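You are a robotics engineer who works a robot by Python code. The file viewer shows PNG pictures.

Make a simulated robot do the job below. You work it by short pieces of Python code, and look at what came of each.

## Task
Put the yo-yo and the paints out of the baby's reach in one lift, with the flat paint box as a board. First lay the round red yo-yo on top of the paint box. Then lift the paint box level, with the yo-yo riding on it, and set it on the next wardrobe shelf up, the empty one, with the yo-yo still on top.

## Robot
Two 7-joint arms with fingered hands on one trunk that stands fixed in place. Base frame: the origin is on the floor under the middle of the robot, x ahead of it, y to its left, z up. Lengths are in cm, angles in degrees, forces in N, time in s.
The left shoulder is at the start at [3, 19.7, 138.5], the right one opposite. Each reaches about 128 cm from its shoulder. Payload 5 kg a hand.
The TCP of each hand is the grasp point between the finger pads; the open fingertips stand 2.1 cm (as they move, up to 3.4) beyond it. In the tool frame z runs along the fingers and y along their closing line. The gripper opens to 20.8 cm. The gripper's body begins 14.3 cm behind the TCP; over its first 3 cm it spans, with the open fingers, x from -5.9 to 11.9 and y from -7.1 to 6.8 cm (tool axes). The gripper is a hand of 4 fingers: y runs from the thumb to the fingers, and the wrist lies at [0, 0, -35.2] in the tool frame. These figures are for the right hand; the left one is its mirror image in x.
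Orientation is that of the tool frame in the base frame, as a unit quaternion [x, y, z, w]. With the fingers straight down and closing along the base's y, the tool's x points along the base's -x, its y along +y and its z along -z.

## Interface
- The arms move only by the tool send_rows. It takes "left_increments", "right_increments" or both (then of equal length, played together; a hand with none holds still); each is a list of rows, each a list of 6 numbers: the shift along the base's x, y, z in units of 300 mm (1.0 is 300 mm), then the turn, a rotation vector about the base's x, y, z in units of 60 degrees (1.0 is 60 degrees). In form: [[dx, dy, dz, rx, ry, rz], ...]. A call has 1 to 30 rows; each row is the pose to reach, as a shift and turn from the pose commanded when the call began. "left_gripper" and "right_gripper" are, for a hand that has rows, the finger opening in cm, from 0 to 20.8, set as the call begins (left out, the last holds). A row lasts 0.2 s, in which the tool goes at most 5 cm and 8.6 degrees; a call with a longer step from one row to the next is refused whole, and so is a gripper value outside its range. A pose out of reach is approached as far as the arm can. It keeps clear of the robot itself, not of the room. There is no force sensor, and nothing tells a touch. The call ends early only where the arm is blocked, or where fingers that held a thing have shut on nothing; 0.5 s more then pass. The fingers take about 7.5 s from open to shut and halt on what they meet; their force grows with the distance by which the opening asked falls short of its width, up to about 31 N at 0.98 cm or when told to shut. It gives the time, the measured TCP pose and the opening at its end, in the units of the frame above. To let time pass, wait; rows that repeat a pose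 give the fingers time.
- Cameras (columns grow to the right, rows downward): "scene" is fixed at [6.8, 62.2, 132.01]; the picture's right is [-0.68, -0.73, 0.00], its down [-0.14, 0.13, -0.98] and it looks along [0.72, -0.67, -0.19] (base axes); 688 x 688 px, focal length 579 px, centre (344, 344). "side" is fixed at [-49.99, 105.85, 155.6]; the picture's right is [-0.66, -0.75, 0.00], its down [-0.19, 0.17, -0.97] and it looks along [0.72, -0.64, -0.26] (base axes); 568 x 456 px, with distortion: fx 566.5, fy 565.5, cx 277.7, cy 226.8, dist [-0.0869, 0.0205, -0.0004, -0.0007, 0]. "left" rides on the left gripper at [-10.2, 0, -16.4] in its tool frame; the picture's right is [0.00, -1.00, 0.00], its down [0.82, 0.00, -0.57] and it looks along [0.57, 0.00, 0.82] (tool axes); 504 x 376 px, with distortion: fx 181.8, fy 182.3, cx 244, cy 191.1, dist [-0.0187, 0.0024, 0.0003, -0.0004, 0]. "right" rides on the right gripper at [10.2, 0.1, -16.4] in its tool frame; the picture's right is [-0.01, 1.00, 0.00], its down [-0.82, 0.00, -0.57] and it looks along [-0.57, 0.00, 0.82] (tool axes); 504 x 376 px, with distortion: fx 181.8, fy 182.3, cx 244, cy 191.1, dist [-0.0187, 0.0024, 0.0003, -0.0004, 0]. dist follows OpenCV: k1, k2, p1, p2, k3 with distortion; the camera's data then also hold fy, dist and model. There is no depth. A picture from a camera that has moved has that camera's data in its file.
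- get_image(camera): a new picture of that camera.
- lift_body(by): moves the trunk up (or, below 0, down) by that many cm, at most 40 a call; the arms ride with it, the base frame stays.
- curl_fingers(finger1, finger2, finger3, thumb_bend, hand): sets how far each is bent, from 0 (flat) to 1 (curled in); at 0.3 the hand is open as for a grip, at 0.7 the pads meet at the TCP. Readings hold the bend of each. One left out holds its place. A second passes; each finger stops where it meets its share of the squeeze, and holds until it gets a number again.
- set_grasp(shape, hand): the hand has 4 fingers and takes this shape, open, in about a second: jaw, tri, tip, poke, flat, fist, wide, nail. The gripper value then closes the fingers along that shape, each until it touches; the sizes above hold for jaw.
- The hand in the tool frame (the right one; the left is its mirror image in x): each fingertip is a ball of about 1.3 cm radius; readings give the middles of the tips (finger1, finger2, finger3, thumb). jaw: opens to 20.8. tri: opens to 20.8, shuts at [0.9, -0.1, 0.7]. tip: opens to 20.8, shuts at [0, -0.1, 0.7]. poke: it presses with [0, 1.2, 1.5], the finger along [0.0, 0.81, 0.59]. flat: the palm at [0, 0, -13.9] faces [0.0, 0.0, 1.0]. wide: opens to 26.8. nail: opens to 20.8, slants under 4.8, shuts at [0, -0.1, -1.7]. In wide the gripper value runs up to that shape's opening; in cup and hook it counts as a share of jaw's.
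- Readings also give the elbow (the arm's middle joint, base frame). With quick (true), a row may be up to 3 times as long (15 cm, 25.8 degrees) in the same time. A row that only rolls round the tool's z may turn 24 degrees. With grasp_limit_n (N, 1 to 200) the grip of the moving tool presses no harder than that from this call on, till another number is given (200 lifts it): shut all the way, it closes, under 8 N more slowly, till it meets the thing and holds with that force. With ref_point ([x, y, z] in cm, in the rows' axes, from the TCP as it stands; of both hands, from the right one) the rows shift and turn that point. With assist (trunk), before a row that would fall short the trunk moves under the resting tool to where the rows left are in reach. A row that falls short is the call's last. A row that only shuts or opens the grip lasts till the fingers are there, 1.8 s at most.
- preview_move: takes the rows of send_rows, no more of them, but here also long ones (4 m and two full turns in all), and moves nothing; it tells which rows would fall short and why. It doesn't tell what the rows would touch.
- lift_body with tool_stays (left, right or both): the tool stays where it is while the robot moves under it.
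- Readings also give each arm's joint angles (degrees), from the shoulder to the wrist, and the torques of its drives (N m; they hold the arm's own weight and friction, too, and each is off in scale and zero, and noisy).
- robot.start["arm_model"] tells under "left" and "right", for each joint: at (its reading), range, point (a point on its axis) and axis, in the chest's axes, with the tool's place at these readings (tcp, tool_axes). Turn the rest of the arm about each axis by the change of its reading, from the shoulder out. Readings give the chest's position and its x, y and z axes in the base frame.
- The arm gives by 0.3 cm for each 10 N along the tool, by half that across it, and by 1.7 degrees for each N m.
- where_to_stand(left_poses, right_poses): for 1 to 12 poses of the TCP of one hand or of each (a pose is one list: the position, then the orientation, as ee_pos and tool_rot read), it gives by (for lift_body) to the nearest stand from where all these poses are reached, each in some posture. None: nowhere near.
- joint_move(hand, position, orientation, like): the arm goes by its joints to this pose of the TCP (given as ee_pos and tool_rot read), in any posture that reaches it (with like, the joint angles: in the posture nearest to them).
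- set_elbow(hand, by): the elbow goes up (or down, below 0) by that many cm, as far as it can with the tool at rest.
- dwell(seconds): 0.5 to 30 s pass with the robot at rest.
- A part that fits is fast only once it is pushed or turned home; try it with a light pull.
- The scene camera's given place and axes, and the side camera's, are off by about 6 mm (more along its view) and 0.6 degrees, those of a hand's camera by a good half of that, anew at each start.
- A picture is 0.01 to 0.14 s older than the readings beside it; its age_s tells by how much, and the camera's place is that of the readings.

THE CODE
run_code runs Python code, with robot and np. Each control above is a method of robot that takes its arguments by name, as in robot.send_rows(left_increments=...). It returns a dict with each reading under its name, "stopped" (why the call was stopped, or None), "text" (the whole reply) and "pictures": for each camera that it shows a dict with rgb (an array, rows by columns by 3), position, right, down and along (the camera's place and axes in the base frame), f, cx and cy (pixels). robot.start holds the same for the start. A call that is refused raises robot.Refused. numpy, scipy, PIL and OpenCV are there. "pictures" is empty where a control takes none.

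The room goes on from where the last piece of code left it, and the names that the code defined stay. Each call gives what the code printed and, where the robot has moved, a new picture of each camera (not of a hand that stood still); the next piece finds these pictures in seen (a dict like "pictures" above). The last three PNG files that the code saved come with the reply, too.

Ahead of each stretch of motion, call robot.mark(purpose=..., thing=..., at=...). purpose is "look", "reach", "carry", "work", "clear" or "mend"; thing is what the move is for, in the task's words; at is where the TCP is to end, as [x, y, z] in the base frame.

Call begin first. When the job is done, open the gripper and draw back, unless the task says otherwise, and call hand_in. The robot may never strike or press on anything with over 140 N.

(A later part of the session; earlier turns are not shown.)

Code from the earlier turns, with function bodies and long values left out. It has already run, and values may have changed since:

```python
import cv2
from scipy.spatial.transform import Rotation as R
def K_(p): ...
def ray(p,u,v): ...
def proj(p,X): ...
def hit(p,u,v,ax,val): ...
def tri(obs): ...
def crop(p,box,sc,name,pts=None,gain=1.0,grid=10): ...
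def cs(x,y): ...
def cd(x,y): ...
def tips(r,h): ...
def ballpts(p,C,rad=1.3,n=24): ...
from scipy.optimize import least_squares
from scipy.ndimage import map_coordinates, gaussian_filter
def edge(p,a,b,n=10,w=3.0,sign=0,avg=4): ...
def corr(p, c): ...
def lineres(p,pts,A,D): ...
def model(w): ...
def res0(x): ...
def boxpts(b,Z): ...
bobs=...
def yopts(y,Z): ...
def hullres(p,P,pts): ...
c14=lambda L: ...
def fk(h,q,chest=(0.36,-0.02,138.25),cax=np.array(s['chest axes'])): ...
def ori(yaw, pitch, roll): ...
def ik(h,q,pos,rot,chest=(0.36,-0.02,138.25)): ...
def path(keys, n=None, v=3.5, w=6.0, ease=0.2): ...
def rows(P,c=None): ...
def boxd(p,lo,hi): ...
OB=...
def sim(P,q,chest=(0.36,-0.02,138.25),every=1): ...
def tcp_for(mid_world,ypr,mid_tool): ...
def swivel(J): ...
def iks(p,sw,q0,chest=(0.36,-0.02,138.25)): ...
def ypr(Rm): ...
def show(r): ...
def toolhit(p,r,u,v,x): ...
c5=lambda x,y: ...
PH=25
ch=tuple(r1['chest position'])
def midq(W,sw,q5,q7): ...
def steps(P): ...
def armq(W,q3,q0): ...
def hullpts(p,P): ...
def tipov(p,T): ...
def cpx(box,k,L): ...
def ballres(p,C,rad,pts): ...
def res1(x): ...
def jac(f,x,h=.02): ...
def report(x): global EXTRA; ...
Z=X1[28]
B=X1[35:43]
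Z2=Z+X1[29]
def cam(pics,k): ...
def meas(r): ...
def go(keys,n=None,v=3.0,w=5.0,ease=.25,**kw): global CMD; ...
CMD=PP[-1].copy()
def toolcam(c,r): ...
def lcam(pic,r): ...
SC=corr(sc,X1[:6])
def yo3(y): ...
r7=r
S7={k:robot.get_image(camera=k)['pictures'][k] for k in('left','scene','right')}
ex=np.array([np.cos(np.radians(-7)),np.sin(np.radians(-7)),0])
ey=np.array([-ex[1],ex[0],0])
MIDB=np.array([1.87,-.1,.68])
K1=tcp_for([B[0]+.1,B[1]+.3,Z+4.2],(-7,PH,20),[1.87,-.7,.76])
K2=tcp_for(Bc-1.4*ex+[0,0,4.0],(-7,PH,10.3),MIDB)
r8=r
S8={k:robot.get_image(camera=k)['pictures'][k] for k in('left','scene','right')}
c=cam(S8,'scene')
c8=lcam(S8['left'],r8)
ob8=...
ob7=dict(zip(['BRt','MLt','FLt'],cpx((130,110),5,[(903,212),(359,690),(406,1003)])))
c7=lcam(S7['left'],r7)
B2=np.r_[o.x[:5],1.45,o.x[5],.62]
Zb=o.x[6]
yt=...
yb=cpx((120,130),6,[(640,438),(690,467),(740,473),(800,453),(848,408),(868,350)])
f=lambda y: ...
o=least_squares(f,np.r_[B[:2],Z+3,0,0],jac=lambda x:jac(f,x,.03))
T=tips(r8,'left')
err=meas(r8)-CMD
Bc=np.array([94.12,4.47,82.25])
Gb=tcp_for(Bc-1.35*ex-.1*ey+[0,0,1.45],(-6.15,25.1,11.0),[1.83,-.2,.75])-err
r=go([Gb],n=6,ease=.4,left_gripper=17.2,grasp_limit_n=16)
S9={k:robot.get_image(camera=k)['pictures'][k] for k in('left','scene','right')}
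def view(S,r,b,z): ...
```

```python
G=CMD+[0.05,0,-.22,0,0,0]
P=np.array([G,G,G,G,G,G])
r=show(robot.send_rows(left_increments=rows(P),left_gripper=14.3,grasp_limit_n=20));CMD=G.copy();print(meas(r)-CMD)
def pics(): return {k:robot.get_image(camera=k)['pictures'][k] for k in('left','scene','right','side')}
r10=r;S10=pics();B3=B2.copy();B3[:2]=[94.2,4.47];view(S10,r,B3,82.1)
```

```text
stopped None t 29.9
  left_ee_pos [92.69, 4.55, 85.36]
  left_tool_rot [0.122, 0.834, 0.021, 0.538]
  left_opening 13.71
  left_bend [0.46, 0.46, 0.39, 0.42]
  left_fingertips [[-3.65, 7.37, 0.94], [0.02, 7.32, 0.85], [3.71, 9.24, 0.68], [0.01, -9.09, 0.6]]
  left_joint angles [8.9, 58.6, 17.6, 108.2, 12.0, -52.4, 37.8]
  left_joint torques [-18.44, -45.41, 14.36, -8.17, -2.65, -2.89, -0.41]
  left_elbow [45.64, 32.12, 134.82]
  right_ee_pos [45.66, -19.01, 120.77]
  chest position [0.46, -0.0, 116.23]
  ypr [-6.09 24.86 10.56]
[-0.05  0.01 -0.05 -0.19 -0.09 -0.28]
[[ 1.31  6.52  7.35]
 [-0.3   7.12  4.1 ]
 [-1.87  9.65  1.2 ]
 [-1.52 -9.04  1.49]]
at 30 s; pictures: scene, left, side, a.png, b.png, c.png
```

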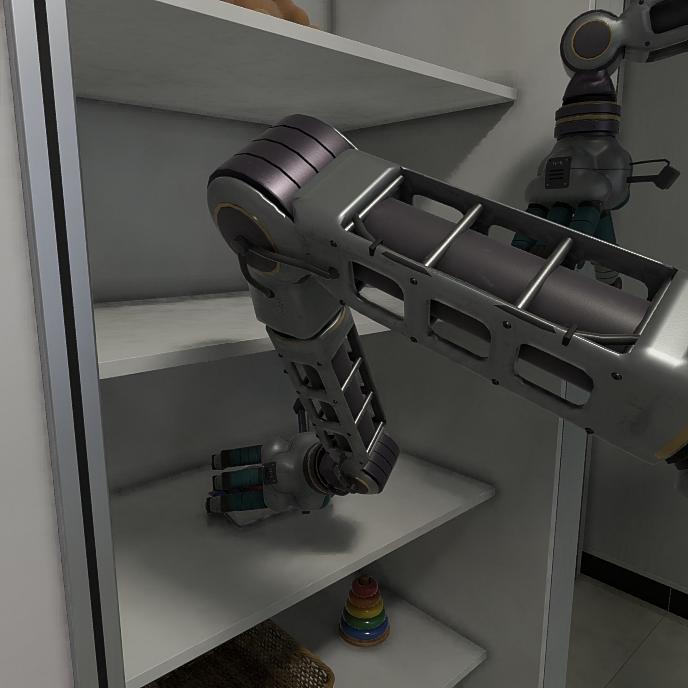

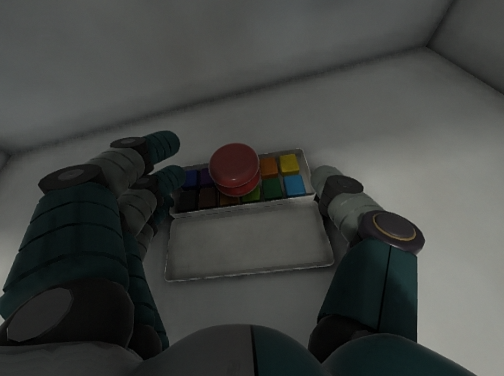

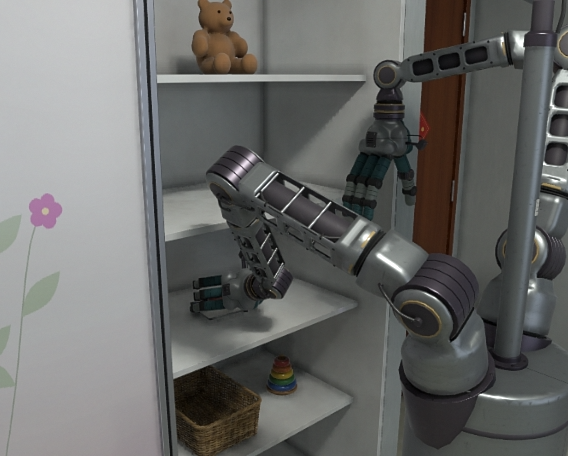

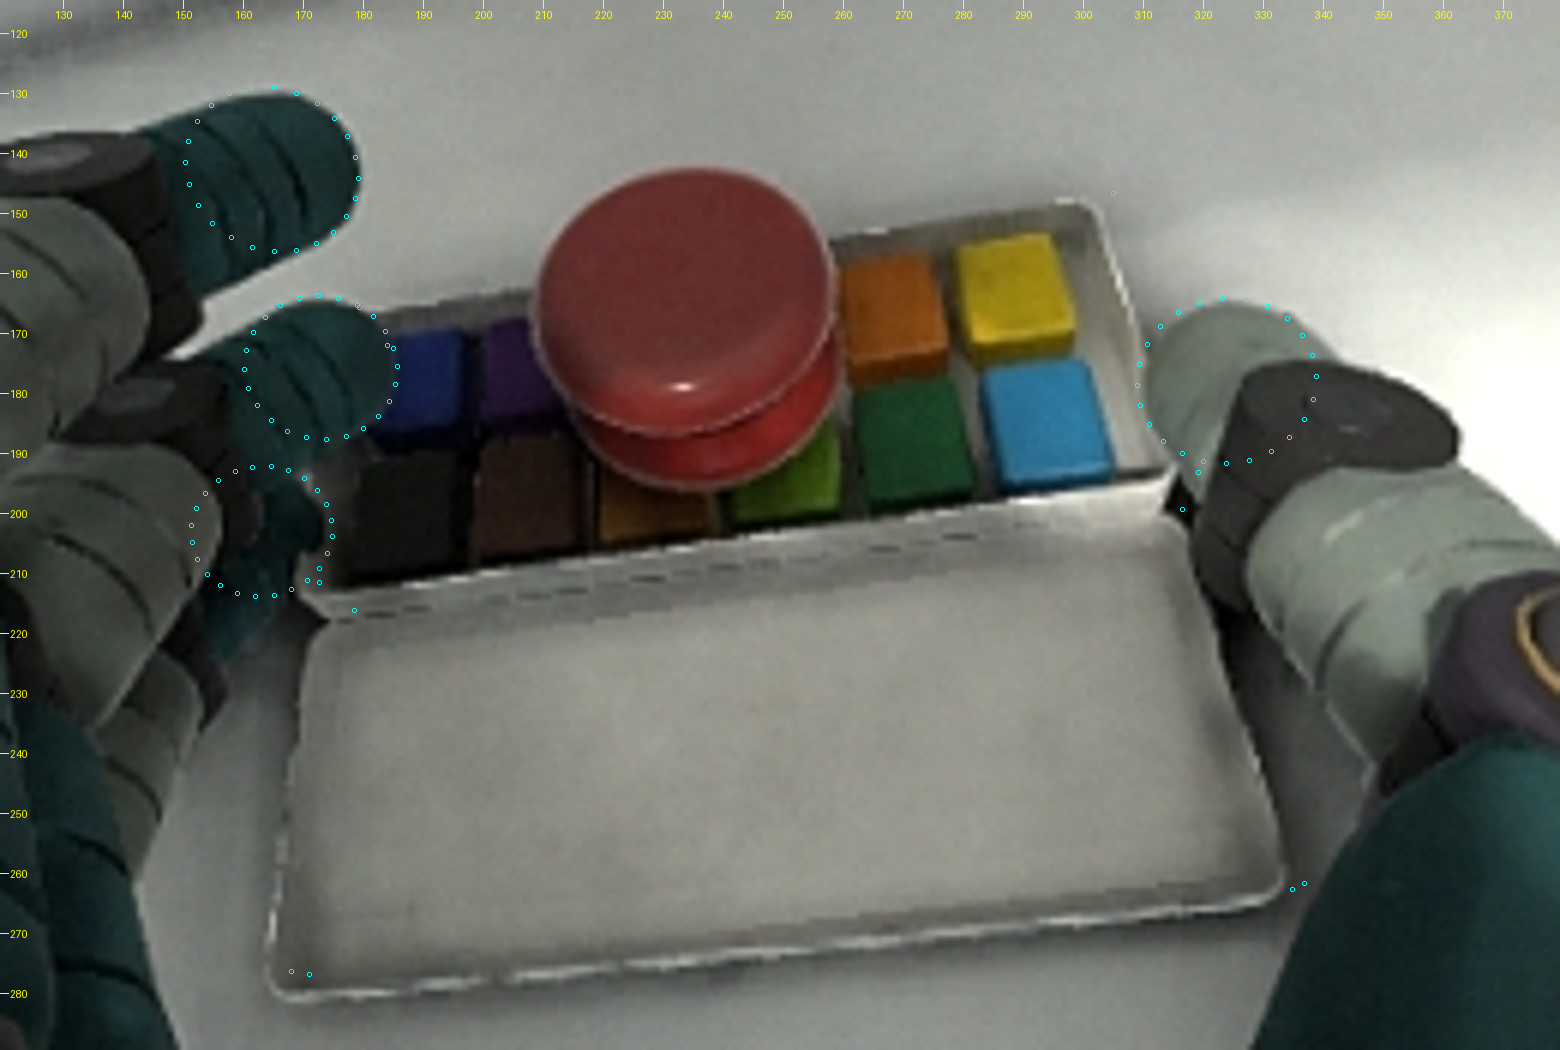

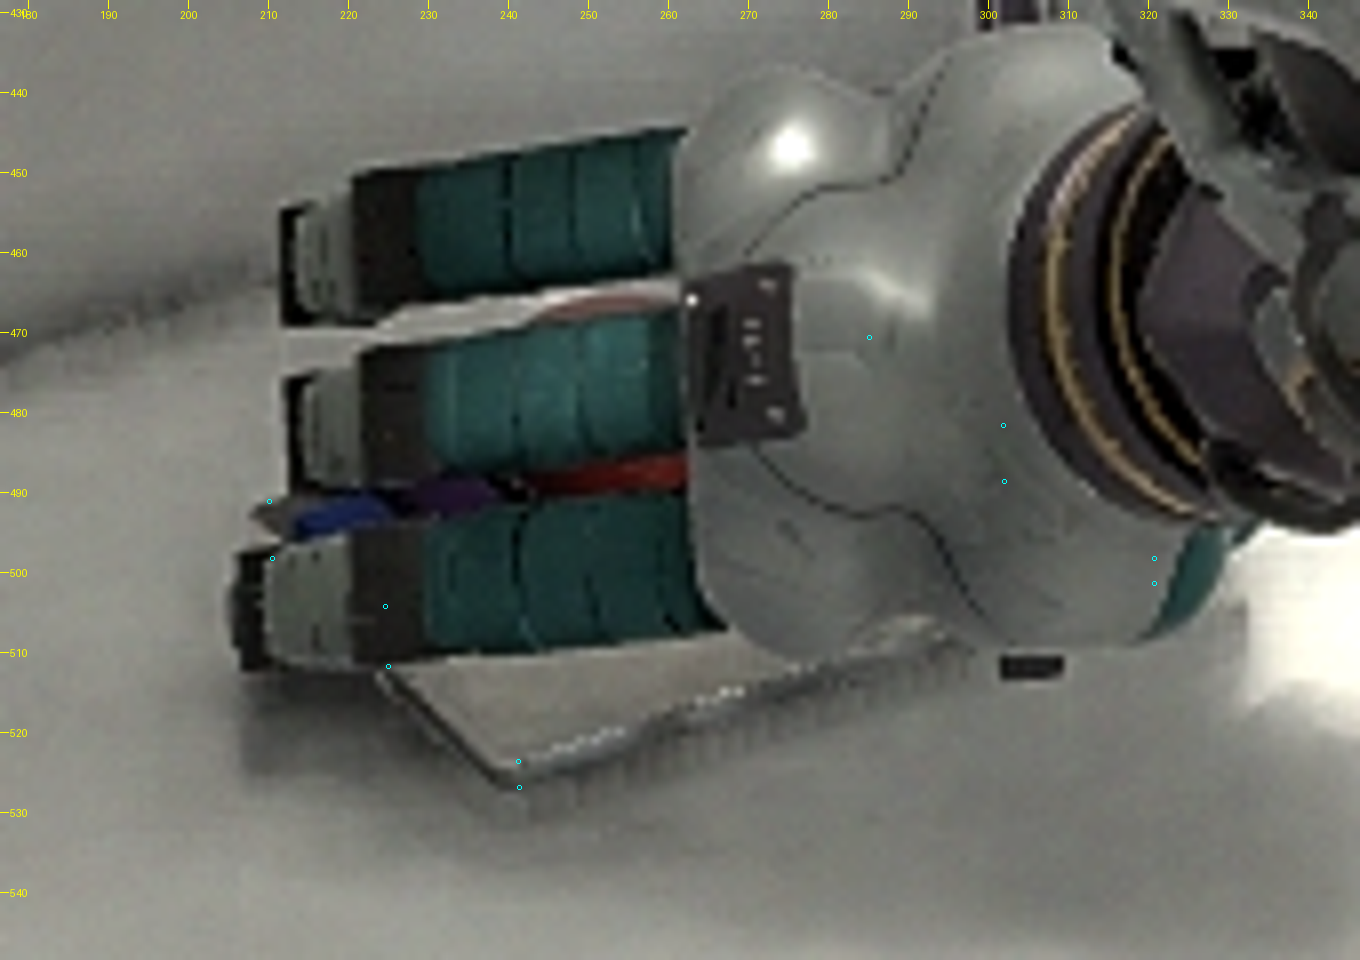

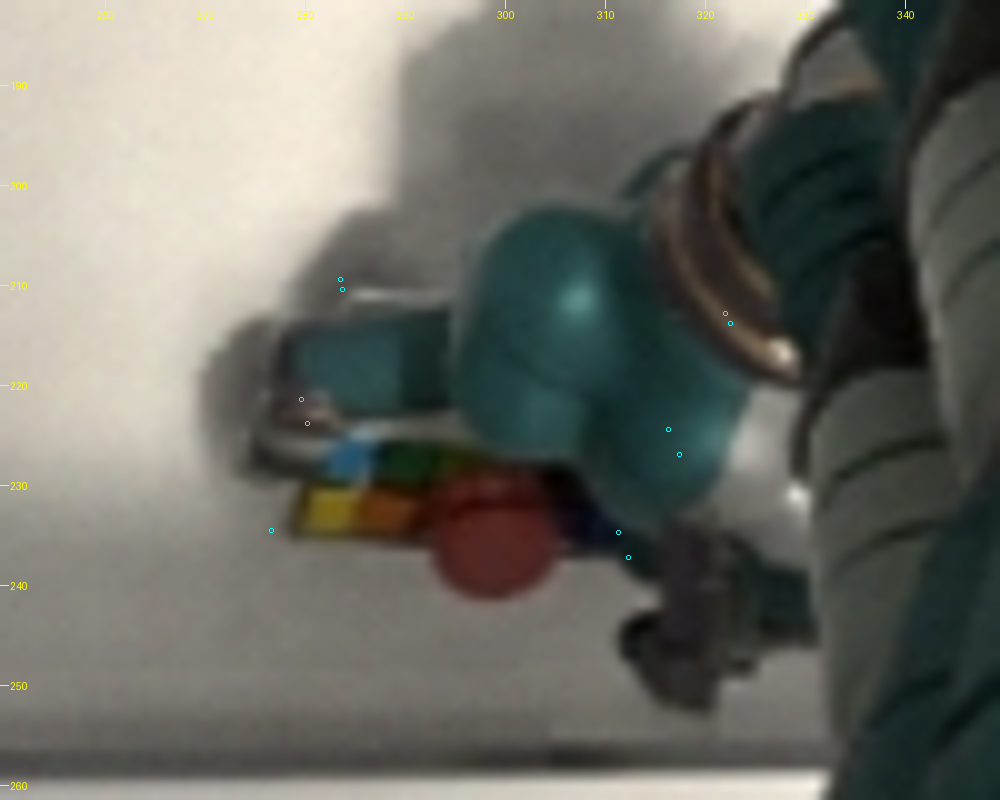

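```python
Gu=np.array([83.,14.,CMD[2]+Z2-Z,-7,CMD[4],CMD[5]]);G0=CMD.copy()
robot.mark(purpose='carry',thing='the paint box with the yo-yo riding on it',at=[float(v) for v in Gu[:3].round(1)])
r=go([CMD+[-.2,0,.9,0,0,0],CMD+[-1.2,.2,1.7,0,0,0]],n=5,ease=.4)
r11=r;S11=pics()
def boxnow(r):
    d=meas(r)-meas(r10);b=B3.copy();b[1]+=.35;b[:2]+=d[:2];b[2]+=d[3];return b,82.1+d[2]
view(S11,r,*boxnow(r))
def track(Sa,Sb):
    # box-fixed points followed in the hand camera -> pose change in the hand
    c=lcam(S10['left'],r10)
    uv=np.array(cpx((120,115),6,[(958,243),(1047,233),(1073,325),(985,372),(1083,358),(1110,465),(1000,485),(860,385),(950,375),(930,253),(1090,200),(1278,895),(278,995),(455,330),(485,322),(565,440),(475,445)]),np.float32)
    h=[1.15]*10+[1.45,.6,.6]+[1.15]*4
    X_=np.array([hit(c,u,v,2,82.1+k) for (u,v),k in zip(uv,h)])
    def g(S):
        a=np.log(S['left']['rgb'].astype(float).max(2)+15);a=a-gaussian_filter(a,6);return np.clip(128+a*150,0,255).astype(np.uint8)
    p1,st,_=cv2.calcOpticalFlowPyrLK(g(Sa),g(Sb),uv[:,None],None,winSize=(11,11),maxLevel=2);p1=p1[:,0]
    m=tips(r10,'left')[2:].mean(0)
    o=least_squares(lambda x:(proj(c,R.from_rotvec(np.radians(x[3:])).apply(X_-m)+m+x[:3])-p1).ravel(),np.zeros(6),loss='soft_l1',f_scale=.3)
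    print('box in hand: shift',o.x[:3],'turn',o.x[3:],'res',np.median(np.abs(o.fun)),'px',np.abs(p1-uv).mean())
    return o.x
track(S10,S11)
```

```text
stopped None t 31.2
  left_ee_pos [91.53, 4.66, 87.0]
  left_tool_rot [0.126, 0.834, 0.022, 0.537]
  left_opening 14.27
  left_bend [0.44, 0.44, 0.41, 0.41]
  left_fingertips [[-3.69, 8.01, 0.84], [0.01, 7.98, 0.88], [3.72, 8.94, 0.78], [-0.06, -9.59, 0.58]]
  left_joint angles [8.6, 56.3, 17.8, 110.8, 13.1, -52.9, 37.4]
  left_joint torques [-19.1, -47.3, 15.45, -10.52, -2.97, -4.13, -0.27]
  left_elbow [44.86, 32.3, 136.41]
  right_ee_pos [45.66, -19.01, 120.77]
  chest position [0.47, 0.01, 116.23]
  ypr [-6.25 24.99 10.94]
  cmd [91.54  4.74 87.11 -5.89 24.95 10.84] err [-0.01 -0.08 -0.11 -0.35  0.04  0.1 ] 5
[[ 1.35  6.75  7.57]
 [-0.16  7.4   4.25]
 [-1.74  9.02  1.16]
 [-1.53 -9.89  1.42]]
box in hand: shift [-0.15 -0.44 -0.04] turn [ 0.4   0.41 -0.21] res 0.1826002027392235 px 2.2790222
at 31 s; pictures: scene, left, side, a.png, b.png, c.png
```

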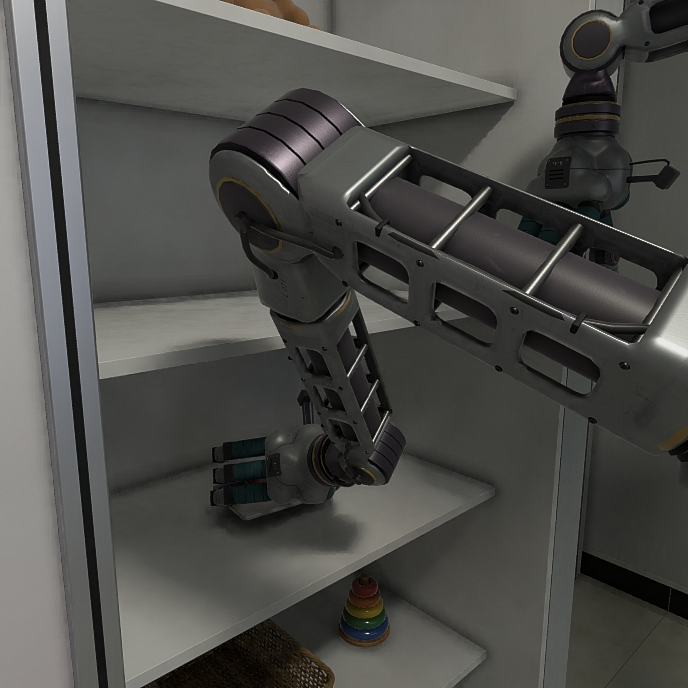

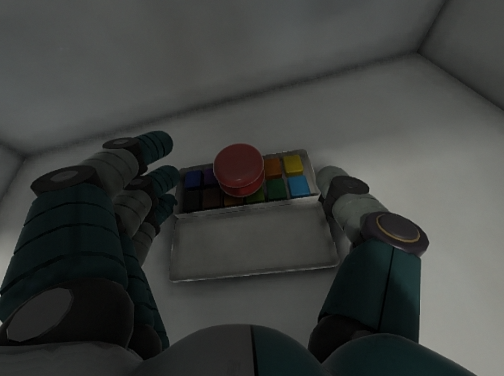

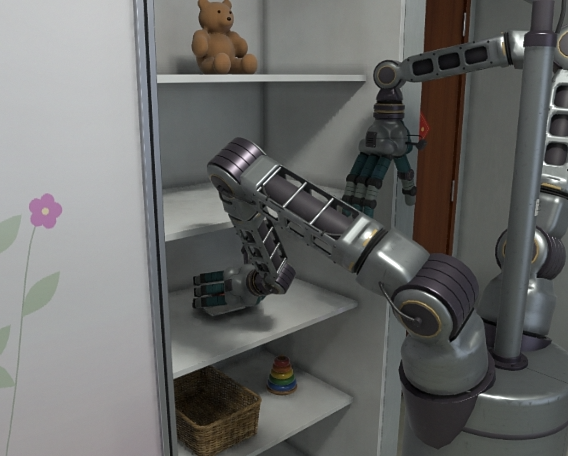

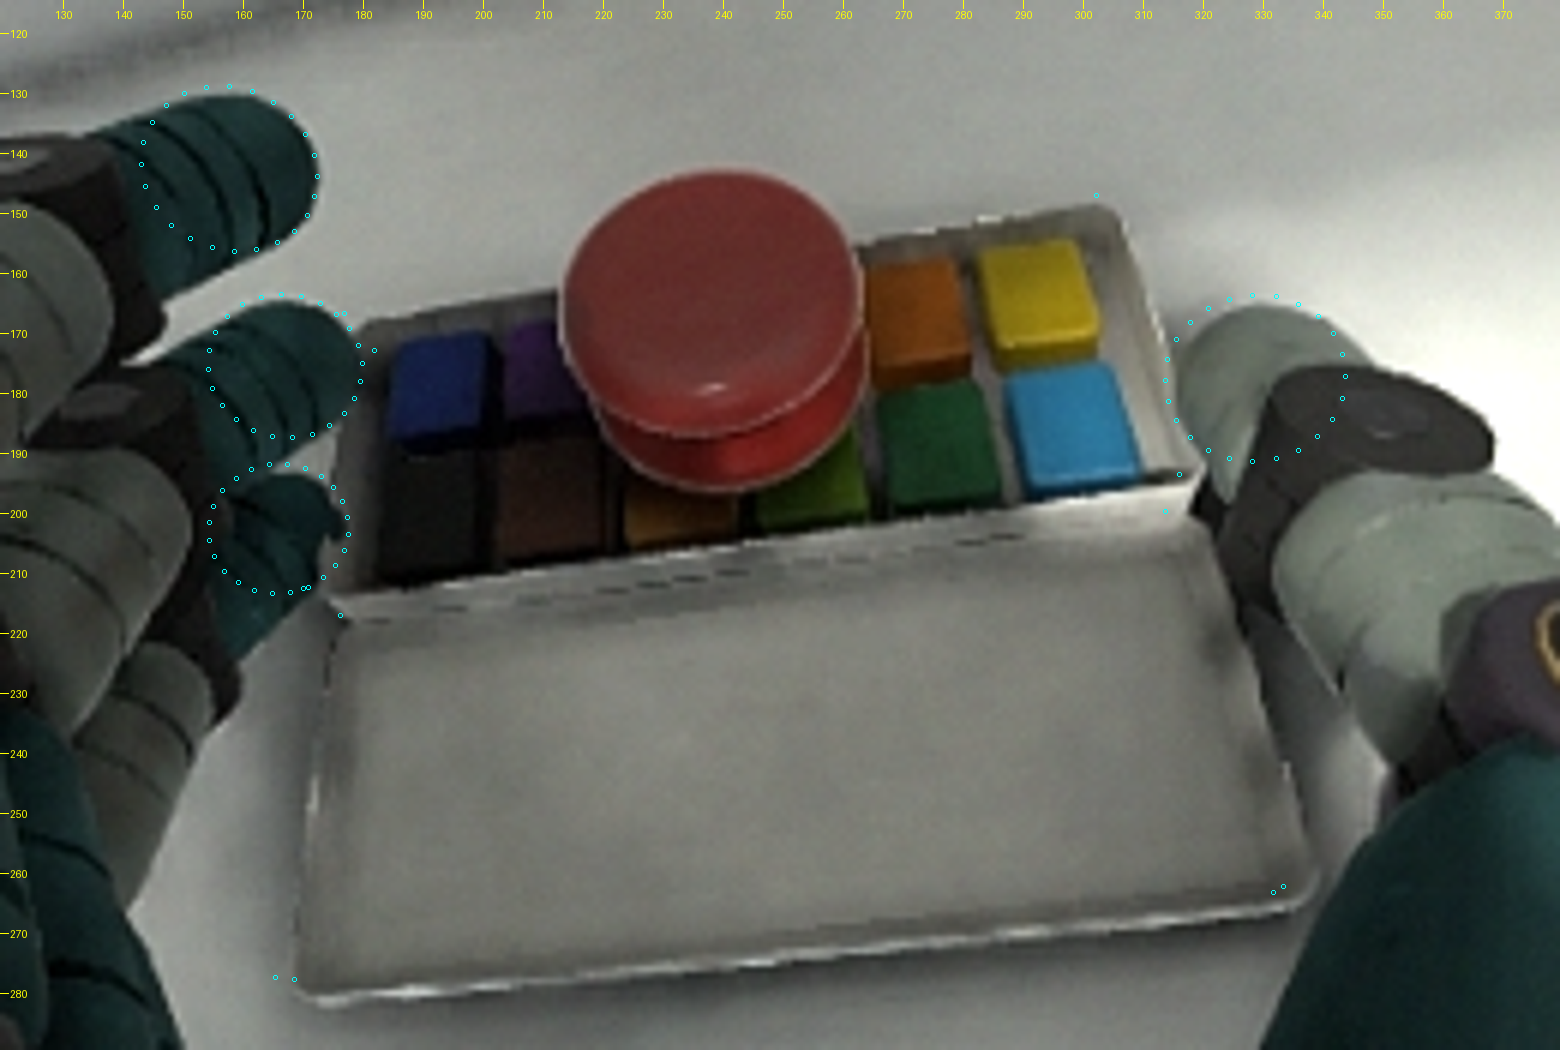

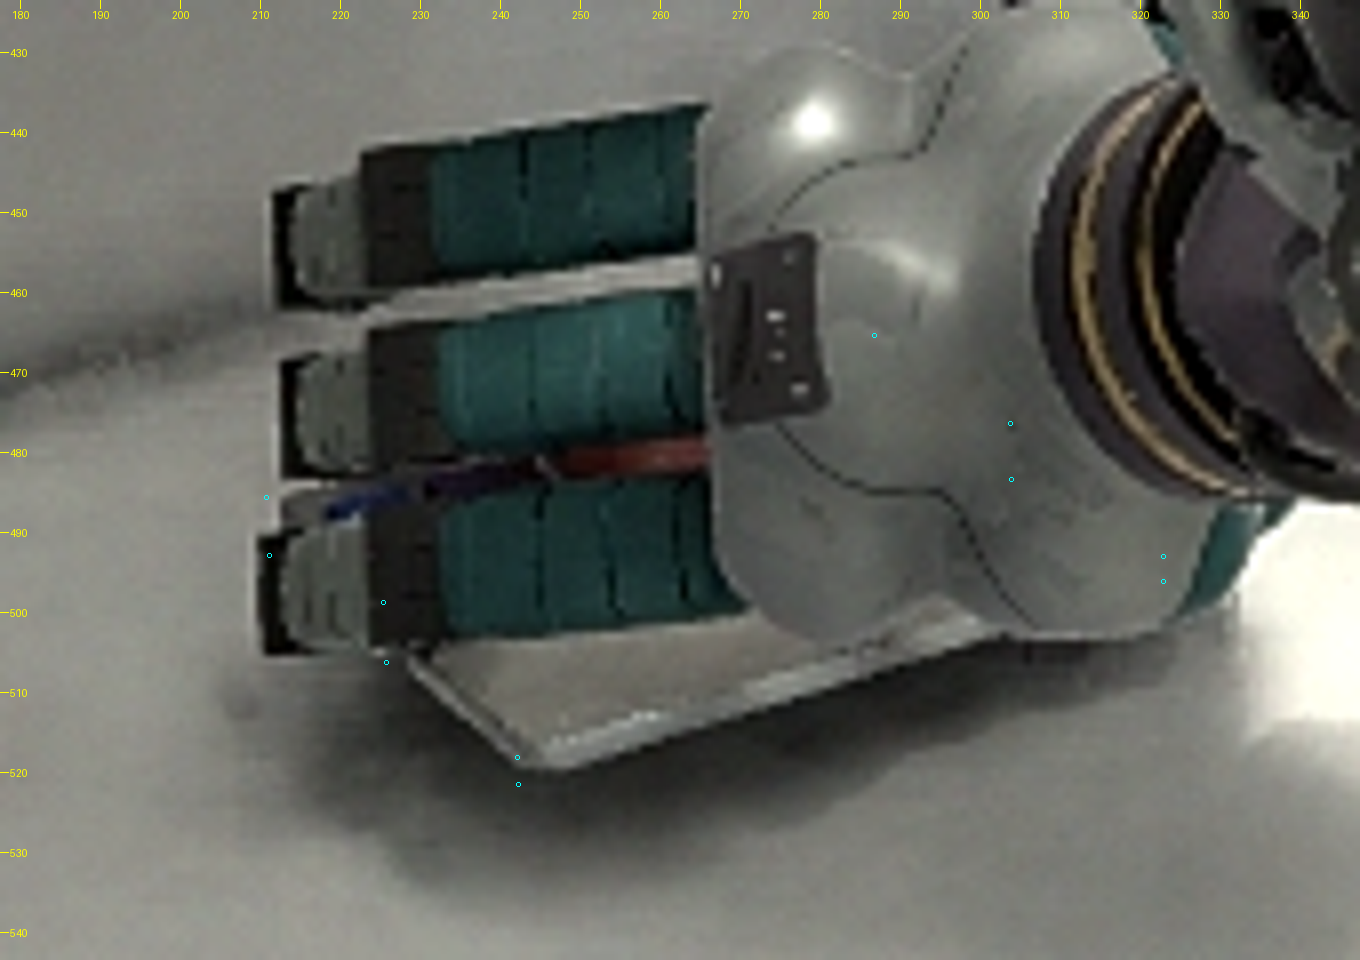

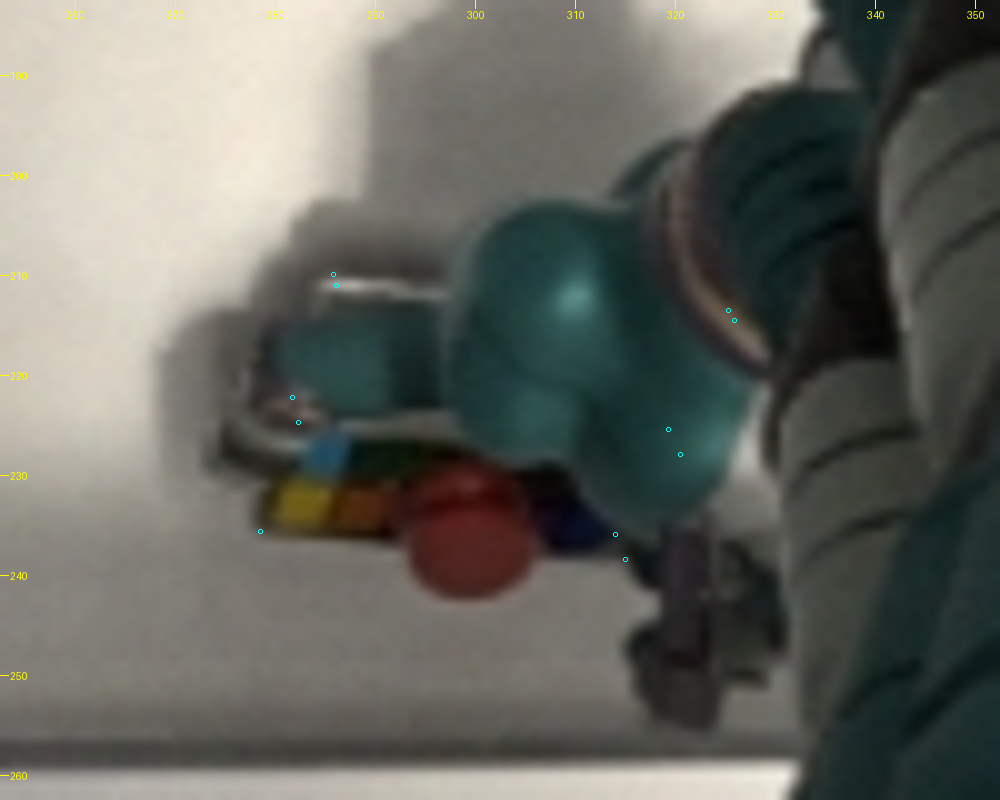

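```python
ph,ro=CMD[4],CMD[5]
zl=G0[2];zu=zl+Z2-Z
keys=[CMD,[78,9,zl+4,-17,ph,ro],[63,15.5,zl+9,-36,ph,ro],[54,20.5,zl+19,-48,ph,ro],[52,21,zl+30,-50,ph,ro],[52.5,20.5,zu+2,-48,ph,ro],[58,19,zu+5,-41,ph,ro],[72,15,zu+4.2,-22,ph,ro],[83,12,zu+1.8,-10,ph,ro]]
PC=path(keys,v=2.6,w=3.6,ease=.12);print(len(PC))
q=sim(PC,r11['left_joint angles'],ch,every=3)
# load clearance
Rg=ori(*G0[3:]);b=B3.copy()
load=Rg.inv().apply(np.array(list(boxpts(b,82.1).values())+[boxpts(b,82.1)['BRt']-[0,0,1.45]])-G0[:3])
hp=np.array(r11['left_fingertips']+[[5.5,9.5,-7],[-5.5,9.5,-7],[0,-9.5,-7],[5,6,-15],[-10.5,0,-16.4]])
for nm,ob_ in list(OB.items())+[('low',((64.9,-33,80.2),(114,47,82.1)))]):
    d=[min(boxd(ori(*p[3:]).apply(load)+p[:3],*ob_).min(),boxd(ori(*p[3:]).apply(hp)+p[:3],*ob_).min()-1.5) for p in PC];print(nm,np.round(d,1) if nm=='up' else np.round(min(d),1))
print(robot.preview_move(left_increments=rows(PC[1::2]))['text'])
S=pics();track(S10,S);
```

```text
Traceback (most recent call last):
  File "code36", line 10
    for nm,ob_ in list(OB.items())+[('low',((64.9,-33,80.2),(114,47,82.1)))]):
                                                                            ^
SyntaxError: unmatched ')'
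at 31 s; pictures: none, as the robot has not moved
```

```python
ph,ro=CMD[4],CMD[5]
zl=G0[2];zu=zl+Z2-Z
keys=[CMD,[78,9,zl+4,-17,ph,ro],[63,15.5,zl+9,-36,ph,ro],[54,20.5,zl+19,-48,ph,ro],[52,21,zl+30,-50,ph,ro],[52.5,20.5,zu+2,-48,ph,ro],[58,19,zu+5,-41,ph,ro],[72,15,zu+4.2,-22,ph,ro],[83,12,zu+1.8,-10,ph,ro]]
PC=path(keys,v=2.6,w=3.6,ease=.12);print(len(PC))
q=sim(PC,r11['left_joint angles'],ch,every=3)
Rg=ori(*G0[3:]);b=B3.copy()
load=Rg.inv().apply(np.array(list(boxpts(b,82.1).values())+[boxpts(b,82.1)['BRt']-[0,0,1.45]])-G0[:3])
hp=np.array(r11['left_fingertips']+[[5.5,9.5,-7],[-5.5,9.5,-7],[0,-9.5,-7],[5,6,-15],[-10.5,0,-16.4]])
def clear(PC):
  for nm,ob_ in list(OB.items())+[('low',((64.9,-33,80.2),(114,47,82.1)))]:
    d=[min(boxd(ori(*p[3:]).apply(load)+p[:3],*ob_).min(),boxd(ori(*p[3:]).apply(hp)+p[:3],*ob_).min()-1.5) for p in PC];print(nm,np.round(d,1) if nm=='up' else np.round(min(d),1))
clear(PC)
print(robot.preview_move(left_increments=rows(PC[1::2]))['text'])
S=pics();track(S10,S);
```

```text
44
0 [91.  5. 87. -6. 25. 11.] [  9.  57.  18. 110.  13. -53.  37.] e0.000 el [ 45.  32. 136.] {'fore': (9.5, 'up'), 'hand': (16.1, 'up'), 'cam': (14.1, 'up'), 'tcp': (30.9, 'up')}
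3 [88.  6. 88. -8. 25. 11.] [ 11.  54.  18. 116.   9. -54.  39.] e0.000 el [ 43.  34. 137.] {'fore': (11.9, 'up'), 'hand': (17.1, 'up'), 'cam': (13.6, 'up'), 'tcp': (30.5, 'up')}
6 [ 81.   8.  89. -14.  25.  11.] [ 17.  48.  18. 127.  -2. -54.  42.] e0.000 el [ 40.  39. 140.] {'fore': (13.6, 'door'), 'hand': (18.7, 'up'), 'cam': (12.4, 'up'), 'tcp': (29.3, 'up')}
9 [ 74.  11.  90. -22.  25.  11.] [ 26.  42.  19. 135. -16. -51.  45.] e0.000 el [ 35.  44. 143.] {'fore': (13.4, 'door'), 'hand': (20.0, 'up'), 'cam': (10.9, 'up'), 'tcp': (27.7, 'up')}
12 [ 67.  14.  93. -31.  25.  11.] [ 38.  34.  20. 141. -38. -44.  53.] e0.000 el [ 28.  49. 146.] {'fore': (17.2, 'door'), 'hand': (18.8, 'door'), 'cam': (11.8, 'up'), 'tcp': (25.5, 'up')}
15 [ 61.  17.  96. -39.  25.  11.] [ 50.  26.  24. 143. -64. -38.  69.] e0.000 el [ 20.  50. 149.] {'fore': (18.1, 'door'), 'hand': (16.1, 'door'), 'cam': (14.5, 'up'), 'tcp': (22.5, 'up')}
18 [ 56.  20. 101. -46.  25.  11.] [ 59.  15.  26. 142. -95. -42.  94.] e0.000 el [ 13.  47. 155.] {'fore': (19.1, 'door'), 'hand': (14.6, 'door'), 'cam': (17.9, 'up'), 'tcp': (18.7, 'up')}
21 [ 53.  21. 108. -49.  25.  11.] [  61.    4.   25.  141. -107.  -50.  109.] e0.000 el [  8.  41. 159.] {'fore': (20.4, 'door'), 'hand': (14.8, 'door'), 'cam': (18.3, 'door'), 'tcp': (14.9, 'up')}
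24 [ 52.  21. 115. -50.  25.  11.] [  61.   -7.   25.  138. -113.  -58.  122.] e0.000 el [  3.  34. 162.] {'fore': (21.0, 'door'), 'hand': (15.2, 'door'), 'cam': (18.3, 'door'), 'tcp': (12.0, 'up')}
27 [ 52.  21. 123. -49.  25.  11.] [  60.  -16.   25.  135. -114.  -64.  134.] e0.000 el [ -1.  27. 164.] {'fore': (21.3, 'door'), 'hand': (15.6, 'door'), 'cam': (18.8, 'door'), 'tcp': (11.9, 'up')}
30 [ 58.  19. 127. -41.  25.  11.] [  58.  -19.   32.  132. -108.  -55.  143.] e0.000 el [ -2.  25. 164.] {'fore': (19.1, 'door'), 'hand': (15.3, 'door'), 'cam': (19.6, 'top'), 'tcp': (9.5, 'up')}
33 [ 65.  17. 127. -31.  25.  11.] [ 56. -16.  42. 132. -96. -36. 143.] e0.000 el [ -0.  27. 164.] {'fore': (18.1, 'door'), 'hand': (16.1, 'up'), 'cam': (14.8, 'top'), 'tcp': (7.3, 'up')}
36 [ 72.  15. 127. -21.  25.  11.] [ 56.  -6.  56. 129. -67. -13. 122.] e0.000 el [  4.  32. 163.] {'fore': (20.0, 'door'), 'hand': (12.9, 'up'), 'cam': (12.0, 'top'), 'tcp': (6.7, 'up')}
39 [ 79.  13. 125. -14.  25.  11.] [ 42.  10.  55. 123.  46. -17.  10.] e0.000 el [ 13.  40. 159.] {'fore': (21.8, 'top'), 'hand': (11.3, 'up'), 'cam': (13.0, 'top'), 'tcp': (5.4, 'up')}
42 [ 83.  12. 124. -10.  25.  11.] [ 33.  16.  51. 120.  53. -25.   3.] e0.000 el [ 18.  41. 157.] {'fore': (20.3, 'top'), 'hand': (10.3, 'up'), 'cam': (13.9, 'top'), 'tcp': (4.4, 'up')}
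43 [ 83.  12. 124. -10.  25.  11.] [ 33.  16.  51. 120.  53. -26.   2.] e0.000 el [ 18.  41. 157.] {'fore': (20.2, 'top'), 'hand': (10.3, 'up'), 'cam': (14.0, 'top'), 'tcp': (4.4, 'up')}
up [12.3 12.2 12.1 11.9 11.5 11.1 10.7 10.2  9.6  9.2  9.1  9.4 10.1 10.9 11.8 10.6  9.3  8.1  7.2  6.5  6.1  5.4  4.2  3.9  4.1  3.6  3.4  3.4  3.9  4.4  4.9  4.8  4.7  4.6  4.4  4.2  3.9  3.6  3.1
  2.6  2.2  1.9  1.7  1.6]
top 10.2
door 6.9
lw 11.2
rw 26.2
low 1.4
every row is in reach
left fingertips at the last pose, as now bent (base frame): [[87.2, 18.4, 128.5], [85.8, 19.3, 125.2], [84.6, 21.2, 122.1], [81.1, 2.6, 122.4]]
box in hand: shift [-0.15 -0.44 -0.04] turn [ 0.37  0.41 -0.23] res 0.1743658939691386 px 2.27727
at 31 s; pictures: scene, side
```

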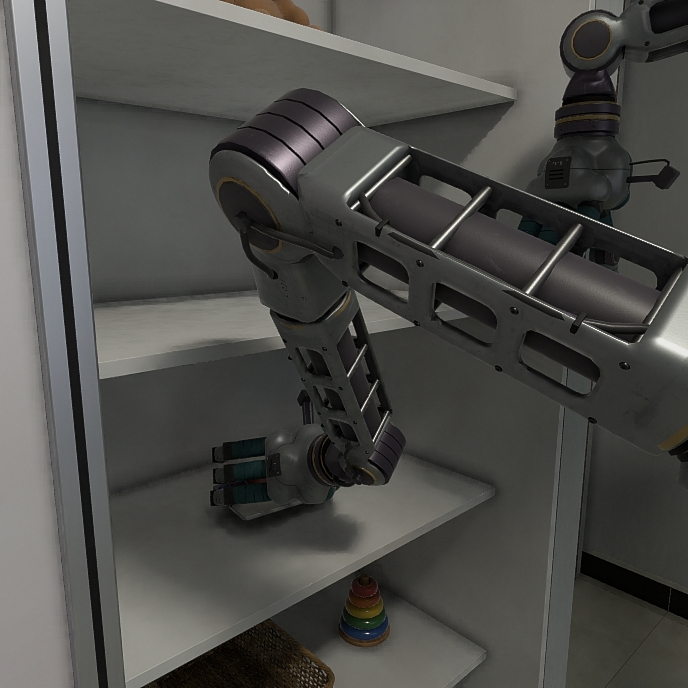

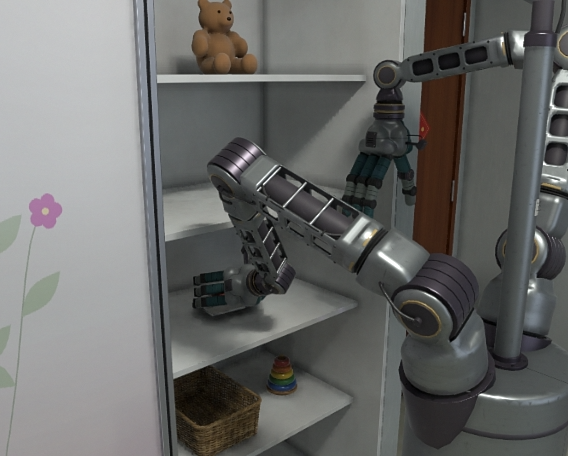

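```python
keysA=[CMD,[78,9.5,zl+3.7,-18,ph,ro],[63,16.5,zl+7,-37,ph,ro],[52,21.5,zl+13,-50,ph,ro]]
PA=path(keysA,v=2.6,w=3.4,ease=.22);print(len(PA))
q=sim(PA,r11['left_joint angles'],ch,every=3);clear(PA)
UP=28;ch2=(ch[0],ch[1],ch[2]+UP)
clear([PA[-1]+[0,0,d,0,0,0] for d in range(0,29,2)])
keysB=[PA[-1]+[0,0,UP,0,0,0],[63,17.5,zu+4,-37,ph,ro],[76,13.5,zu+3.2,-18,ph,ro],[84,12,zu+1.6,-7,ph,ro]]
PB=path(keysB,v=2.6,w=3.2,ease=.22);print(len(PB))
q2=sim(PB,q,ch2,every=3);clear(PB)
pv=robot.preview_move(left_increments=rows(PA))['text'];print(pv)
if 'every row is in reach' in pv:
    robot.mark(purpose='carry',thing='the paint box with the yo-yo riding on it',at=[84.,12.,float(round(zu,1))])
    r=show(robot.send_rows(left_increments=rows(PA)));CMD=PA[-1].copy();print(meas(r)-CMD)
    r12=r;S12=pics();track(S10,S12)
```

```text
23
0 [91.  5. 87. -6. 25. 11.] [  9.  57.  18. 110.  13. -53.  37.] e0.000 el [ 45.  32. 136.] {'fore': (9.5, 'up'), 'hand': (16.1, 'up'), 'cam': (14.1, 'up'), 'tcp': (30.9, 'up')}
3 [88.  6. 88. -9. 25. 11.] [ 12.  54.  18. 116.   8. -54.  39.] e0.000 el [ 43.  35. 138.] {'fore': (11.9, 'up'), 'hand': (17.1, 'up'), 'cam': (13.6, 'up'), 'tcp': (30.5, 'up')}
6 [ 81.   8.  89. -15.  25.  11.] [ 18.  48.  18. 126.  -3. -53.  42.] e0.000 el [ 40.  40. 140.] {'fore': (13.1, 'door'), 'hand': (18.8, 'up'), 'cam': (12.6, 'up'), 'tcp': (29.5, 'up')}
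9 [ 74.  11.  90. -22.  25.  11.] [ 27.  42.  19. 135. -19. -50.  46.] e0.000 el [ 35.  45. 142.] {'fore': (12.9, 'door'), 'hand': (20.3, 'up'), 'cam': (11.5, 'up'), 'tcp': (28.3, 'up')}
12 [ 67.  14.  91. -31.  25.  11.] [ 39.  36.  20. 139. -41. -43.  53.] e0.000 el [ 28.  50. 144.] {'fore': (16.3, 'door'), 'hand': (17.6, 'door'), 'cam': (12.5, 'up'), 'tcp': (26.9, 'up')}
15 [ 61.  17.  93. -39.  25.  11.] [ 51.  29.  23. 141. -67. -39.  68.] e0.000 el [ 21.  52. 147.] {'fore': (17.3, 'door'), 'hand': (15.2, 'door'), 'cam': (15.6, 'up'), 'tcp': (25.0, 'up')}
18 [ 55.  20.  96. -46.  25.  11.] [ 59.  21.  23. 141. -93. -41.  86.] e0.000 el [ 15.  51. 151.] {'fore': (19.4, 'door'), 'hand': (14.6, 'door'), 'cam': (18.6, 'door'), 'tcp': (23.4, 'up')}
21 [ 52.  21.  98. -50.  25.  11.] [  61.   17.   21.  141. -104.  -46.   94.] e0.000 el [ 13.  49. 153.] {'fore': (20.9, 'door'), 'hand': (14.8, 'door'), 'cam': (17.9, 'door'), 'tcp': (22.9, 'up')}
22 [ 52.  22.  98. -50.  25.  11.] [  61.   17.   21.  141. -105.  -46.   94.] e0.000 el [ 13.  49. 153.] {'fore': (21.0, 'door'), 'hand': (14.9, 'door'), 'cam': (17.9, 'door'), 'tcp': (22.9, 'up')}
up [12.3 12.2 12.1 11.9 11.6 11.2 10.8 10.5 10.1  9.7  9.7 10.1 10.8 11.7 12.7 13.1 12.4 11.8 11.4 11.3 11.2 11.2 11.2]
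top 43.3
door 6.7
lw 10.9
rw 26.3
low 1.4
up [11.2  9.9  8.7  7.8  7.   5.6  4.6  4.   4.   4.3  3.6  3.5  3.5  4.1  5.4]
top 18.8
door 6.7
lw 10.9
rw 45.2
low 13.5
18
0 [ 52.  21. 126. -50.  25.  11.] [  61.   17.   22.  141. -104.  -46.   94.] e0.000 el [ 13.  49. 181.] {'fore': (20.9, 'door'), 'hand': (14.8, 'door'), 'cam': (17.9, 'door'), 'tcp': (13.2, 'up')}
3 [ 57.  20. 126. -44.  25.  11.] [ 58.  19.  25. 142. -89. -40.  88.] e0.000 el [ 15.  49. 180.] {'fore': (18.4, 'door'), 'hand': (14.3, 'door'), 'cam': (18.8, 'door'), 'tcp': (9.3, 'up')}
6 [ 64.  17. 126. -36.  25.  11.] [ 50.  23.  28. 141. -60. -36.  71.] e0.000 el [ 19.  49. 179.] {'fore': (16.6, 'door'), 'hand': (15.1, 'door'), 'cam': (15.9, 'top'), 'tcp': (6.6, 'up')}
9 [ 71.  15. 126. -26.  25.  11.] [ 36.  28.  24. 139. -30. -39.  55.] e0.000 el [ 25.  47. 178.] {'fore': (17.3, 'door'), 'hand': (12.9, 'up'), 'cam': (13.0, 'top'), 'tcp': (6.3, 'up')}
12 [ 77.  13. 125. -17.  25.  11.] [ 24.  33.  21. 134.  -7. -45.  46.] e0.000 el [ 30.  42. 177.] {'fore': (15.9, 'door'), 'hand': (11.6, 'up'), 'cam': (12.7, 'top'), 'tcp': (5.7, 'up')}
15 [ 83.  12. 124.  -9.  25.  11.] [ 15.  39.  19. 127.   7. -49.  42.] e0.000 el [ 35.  39. 174.] {'fore': (15.1, 'door'), 'hand': (10.4, 'up'), 'cam': (13.9, 'top'), 'tcp': (4.5, 'up')}
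17 [ 84.  12. 124.  -7.  25.  11.] [ 14.  40.  18. 125.  10. -50.  41.] e0.000 el [ 36.  38. 174.] {'fore': (15.3, 'door'), 'hand': (10.1, 'up'), 'cam': (14.2, 'top'), 'tcp': (4.2, 'up')}
up [5.2 4.7 4.2 4.  3.8 3.8 3.8 3.7 3.6 3.5 3.3 3.1 2.9 2.5 2.  1.7 1.5 1.4]
top 10.7
door 6.7
lw 10.9
rw 33.5
low 38.3
every row is in reach
left fingertips at the last pose, as now bent (base frame): [[59.4, 23.7, 102.7], [59.0, 25.3, 99.4], [59.3, 27.5, 96.3], [44.6, 15.5, 96.6]]
stopped None t 37.0
  left_ee_pos [52.1, 21.37, 98.33]
  left_tool_rot [0.427, 0.726, -0.184, 0.507]
  left_opening 14.28
  left_bend [0.44, 0.44, 0.41, 0.41]
  left_fingertips [[-3.69, 8.01, 0.84], [0.01, 7.98, 0.88], [3.72, 8.94, 0.78], [-0.06, -9.59, 0.58]]
  left_joint angles [60.4, 16.2, 19.9, 141.3, -105.0, -46.8, 94.5]
  left_joint torques [-7.41, -28.63, 8.4, -4.65, 1.09, -5.41, -0.26]
  left_elbow [12.57, 48.64, 153.67]
  right_ee_pos [45.68, -18.77, 120.63]
  chest position [0.27, 0.13, 116.32]
  ypr [-50.41  24.73  10.52]
[ 0.1  -0.13 -0.08 -0.41 -0.22 -0.32]
box in hand: shift [-0.24 -0.37  0.01] turn [-1.03  1.85 -0.89] res 0.6692379807987265 px 3.3975341
at 37 s; pictures: scene, left, side
```

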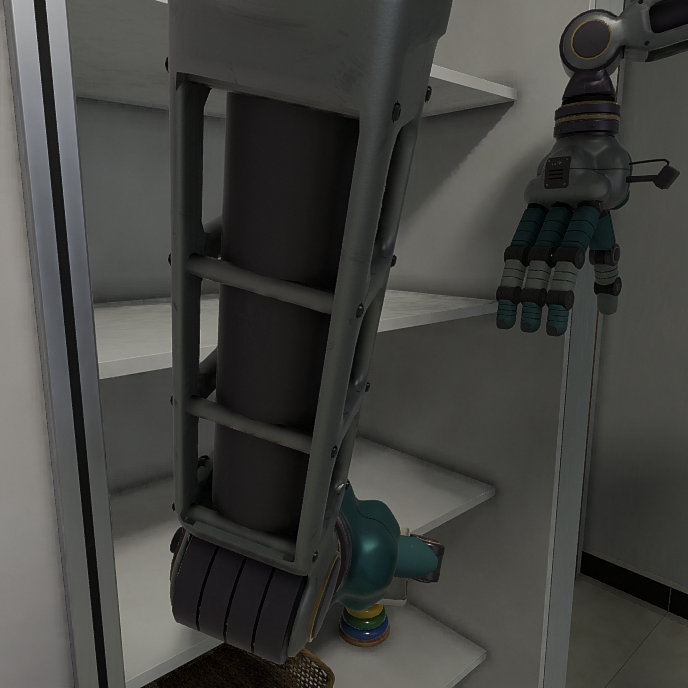

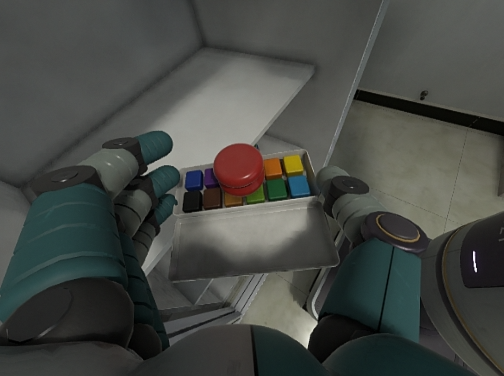

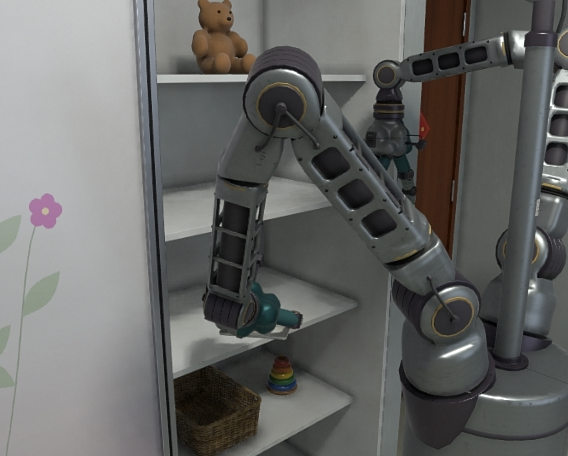

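```python
c=lcam(S12['left'],r12)
ref=cpx((120,115),6,[(982,250),(1072,240),(1100,330),(1008,377),(1108,362),(1138,470),(1025,490),(1112,205),(1305,902),(305,1000),(720,170),(560,315),(863,295)])
crop(c,(120,115,380,290),6,'a.png',ref,gain=1.3)
ed=[[64.95,y,Z] for y in range(-30,47,4)]+[[64.95,y,Z2-1.76] for y in range(-30,47,4)]
ed=[e for e in ed if (np.array(e)-c['position'])@c['along']>8]
crop(c,(0,0,504,376),2,'b.png',proj(c,ed),gain=1.4,grid=50)
```

```text
at 37 s; pictures: a.png, b.png
```

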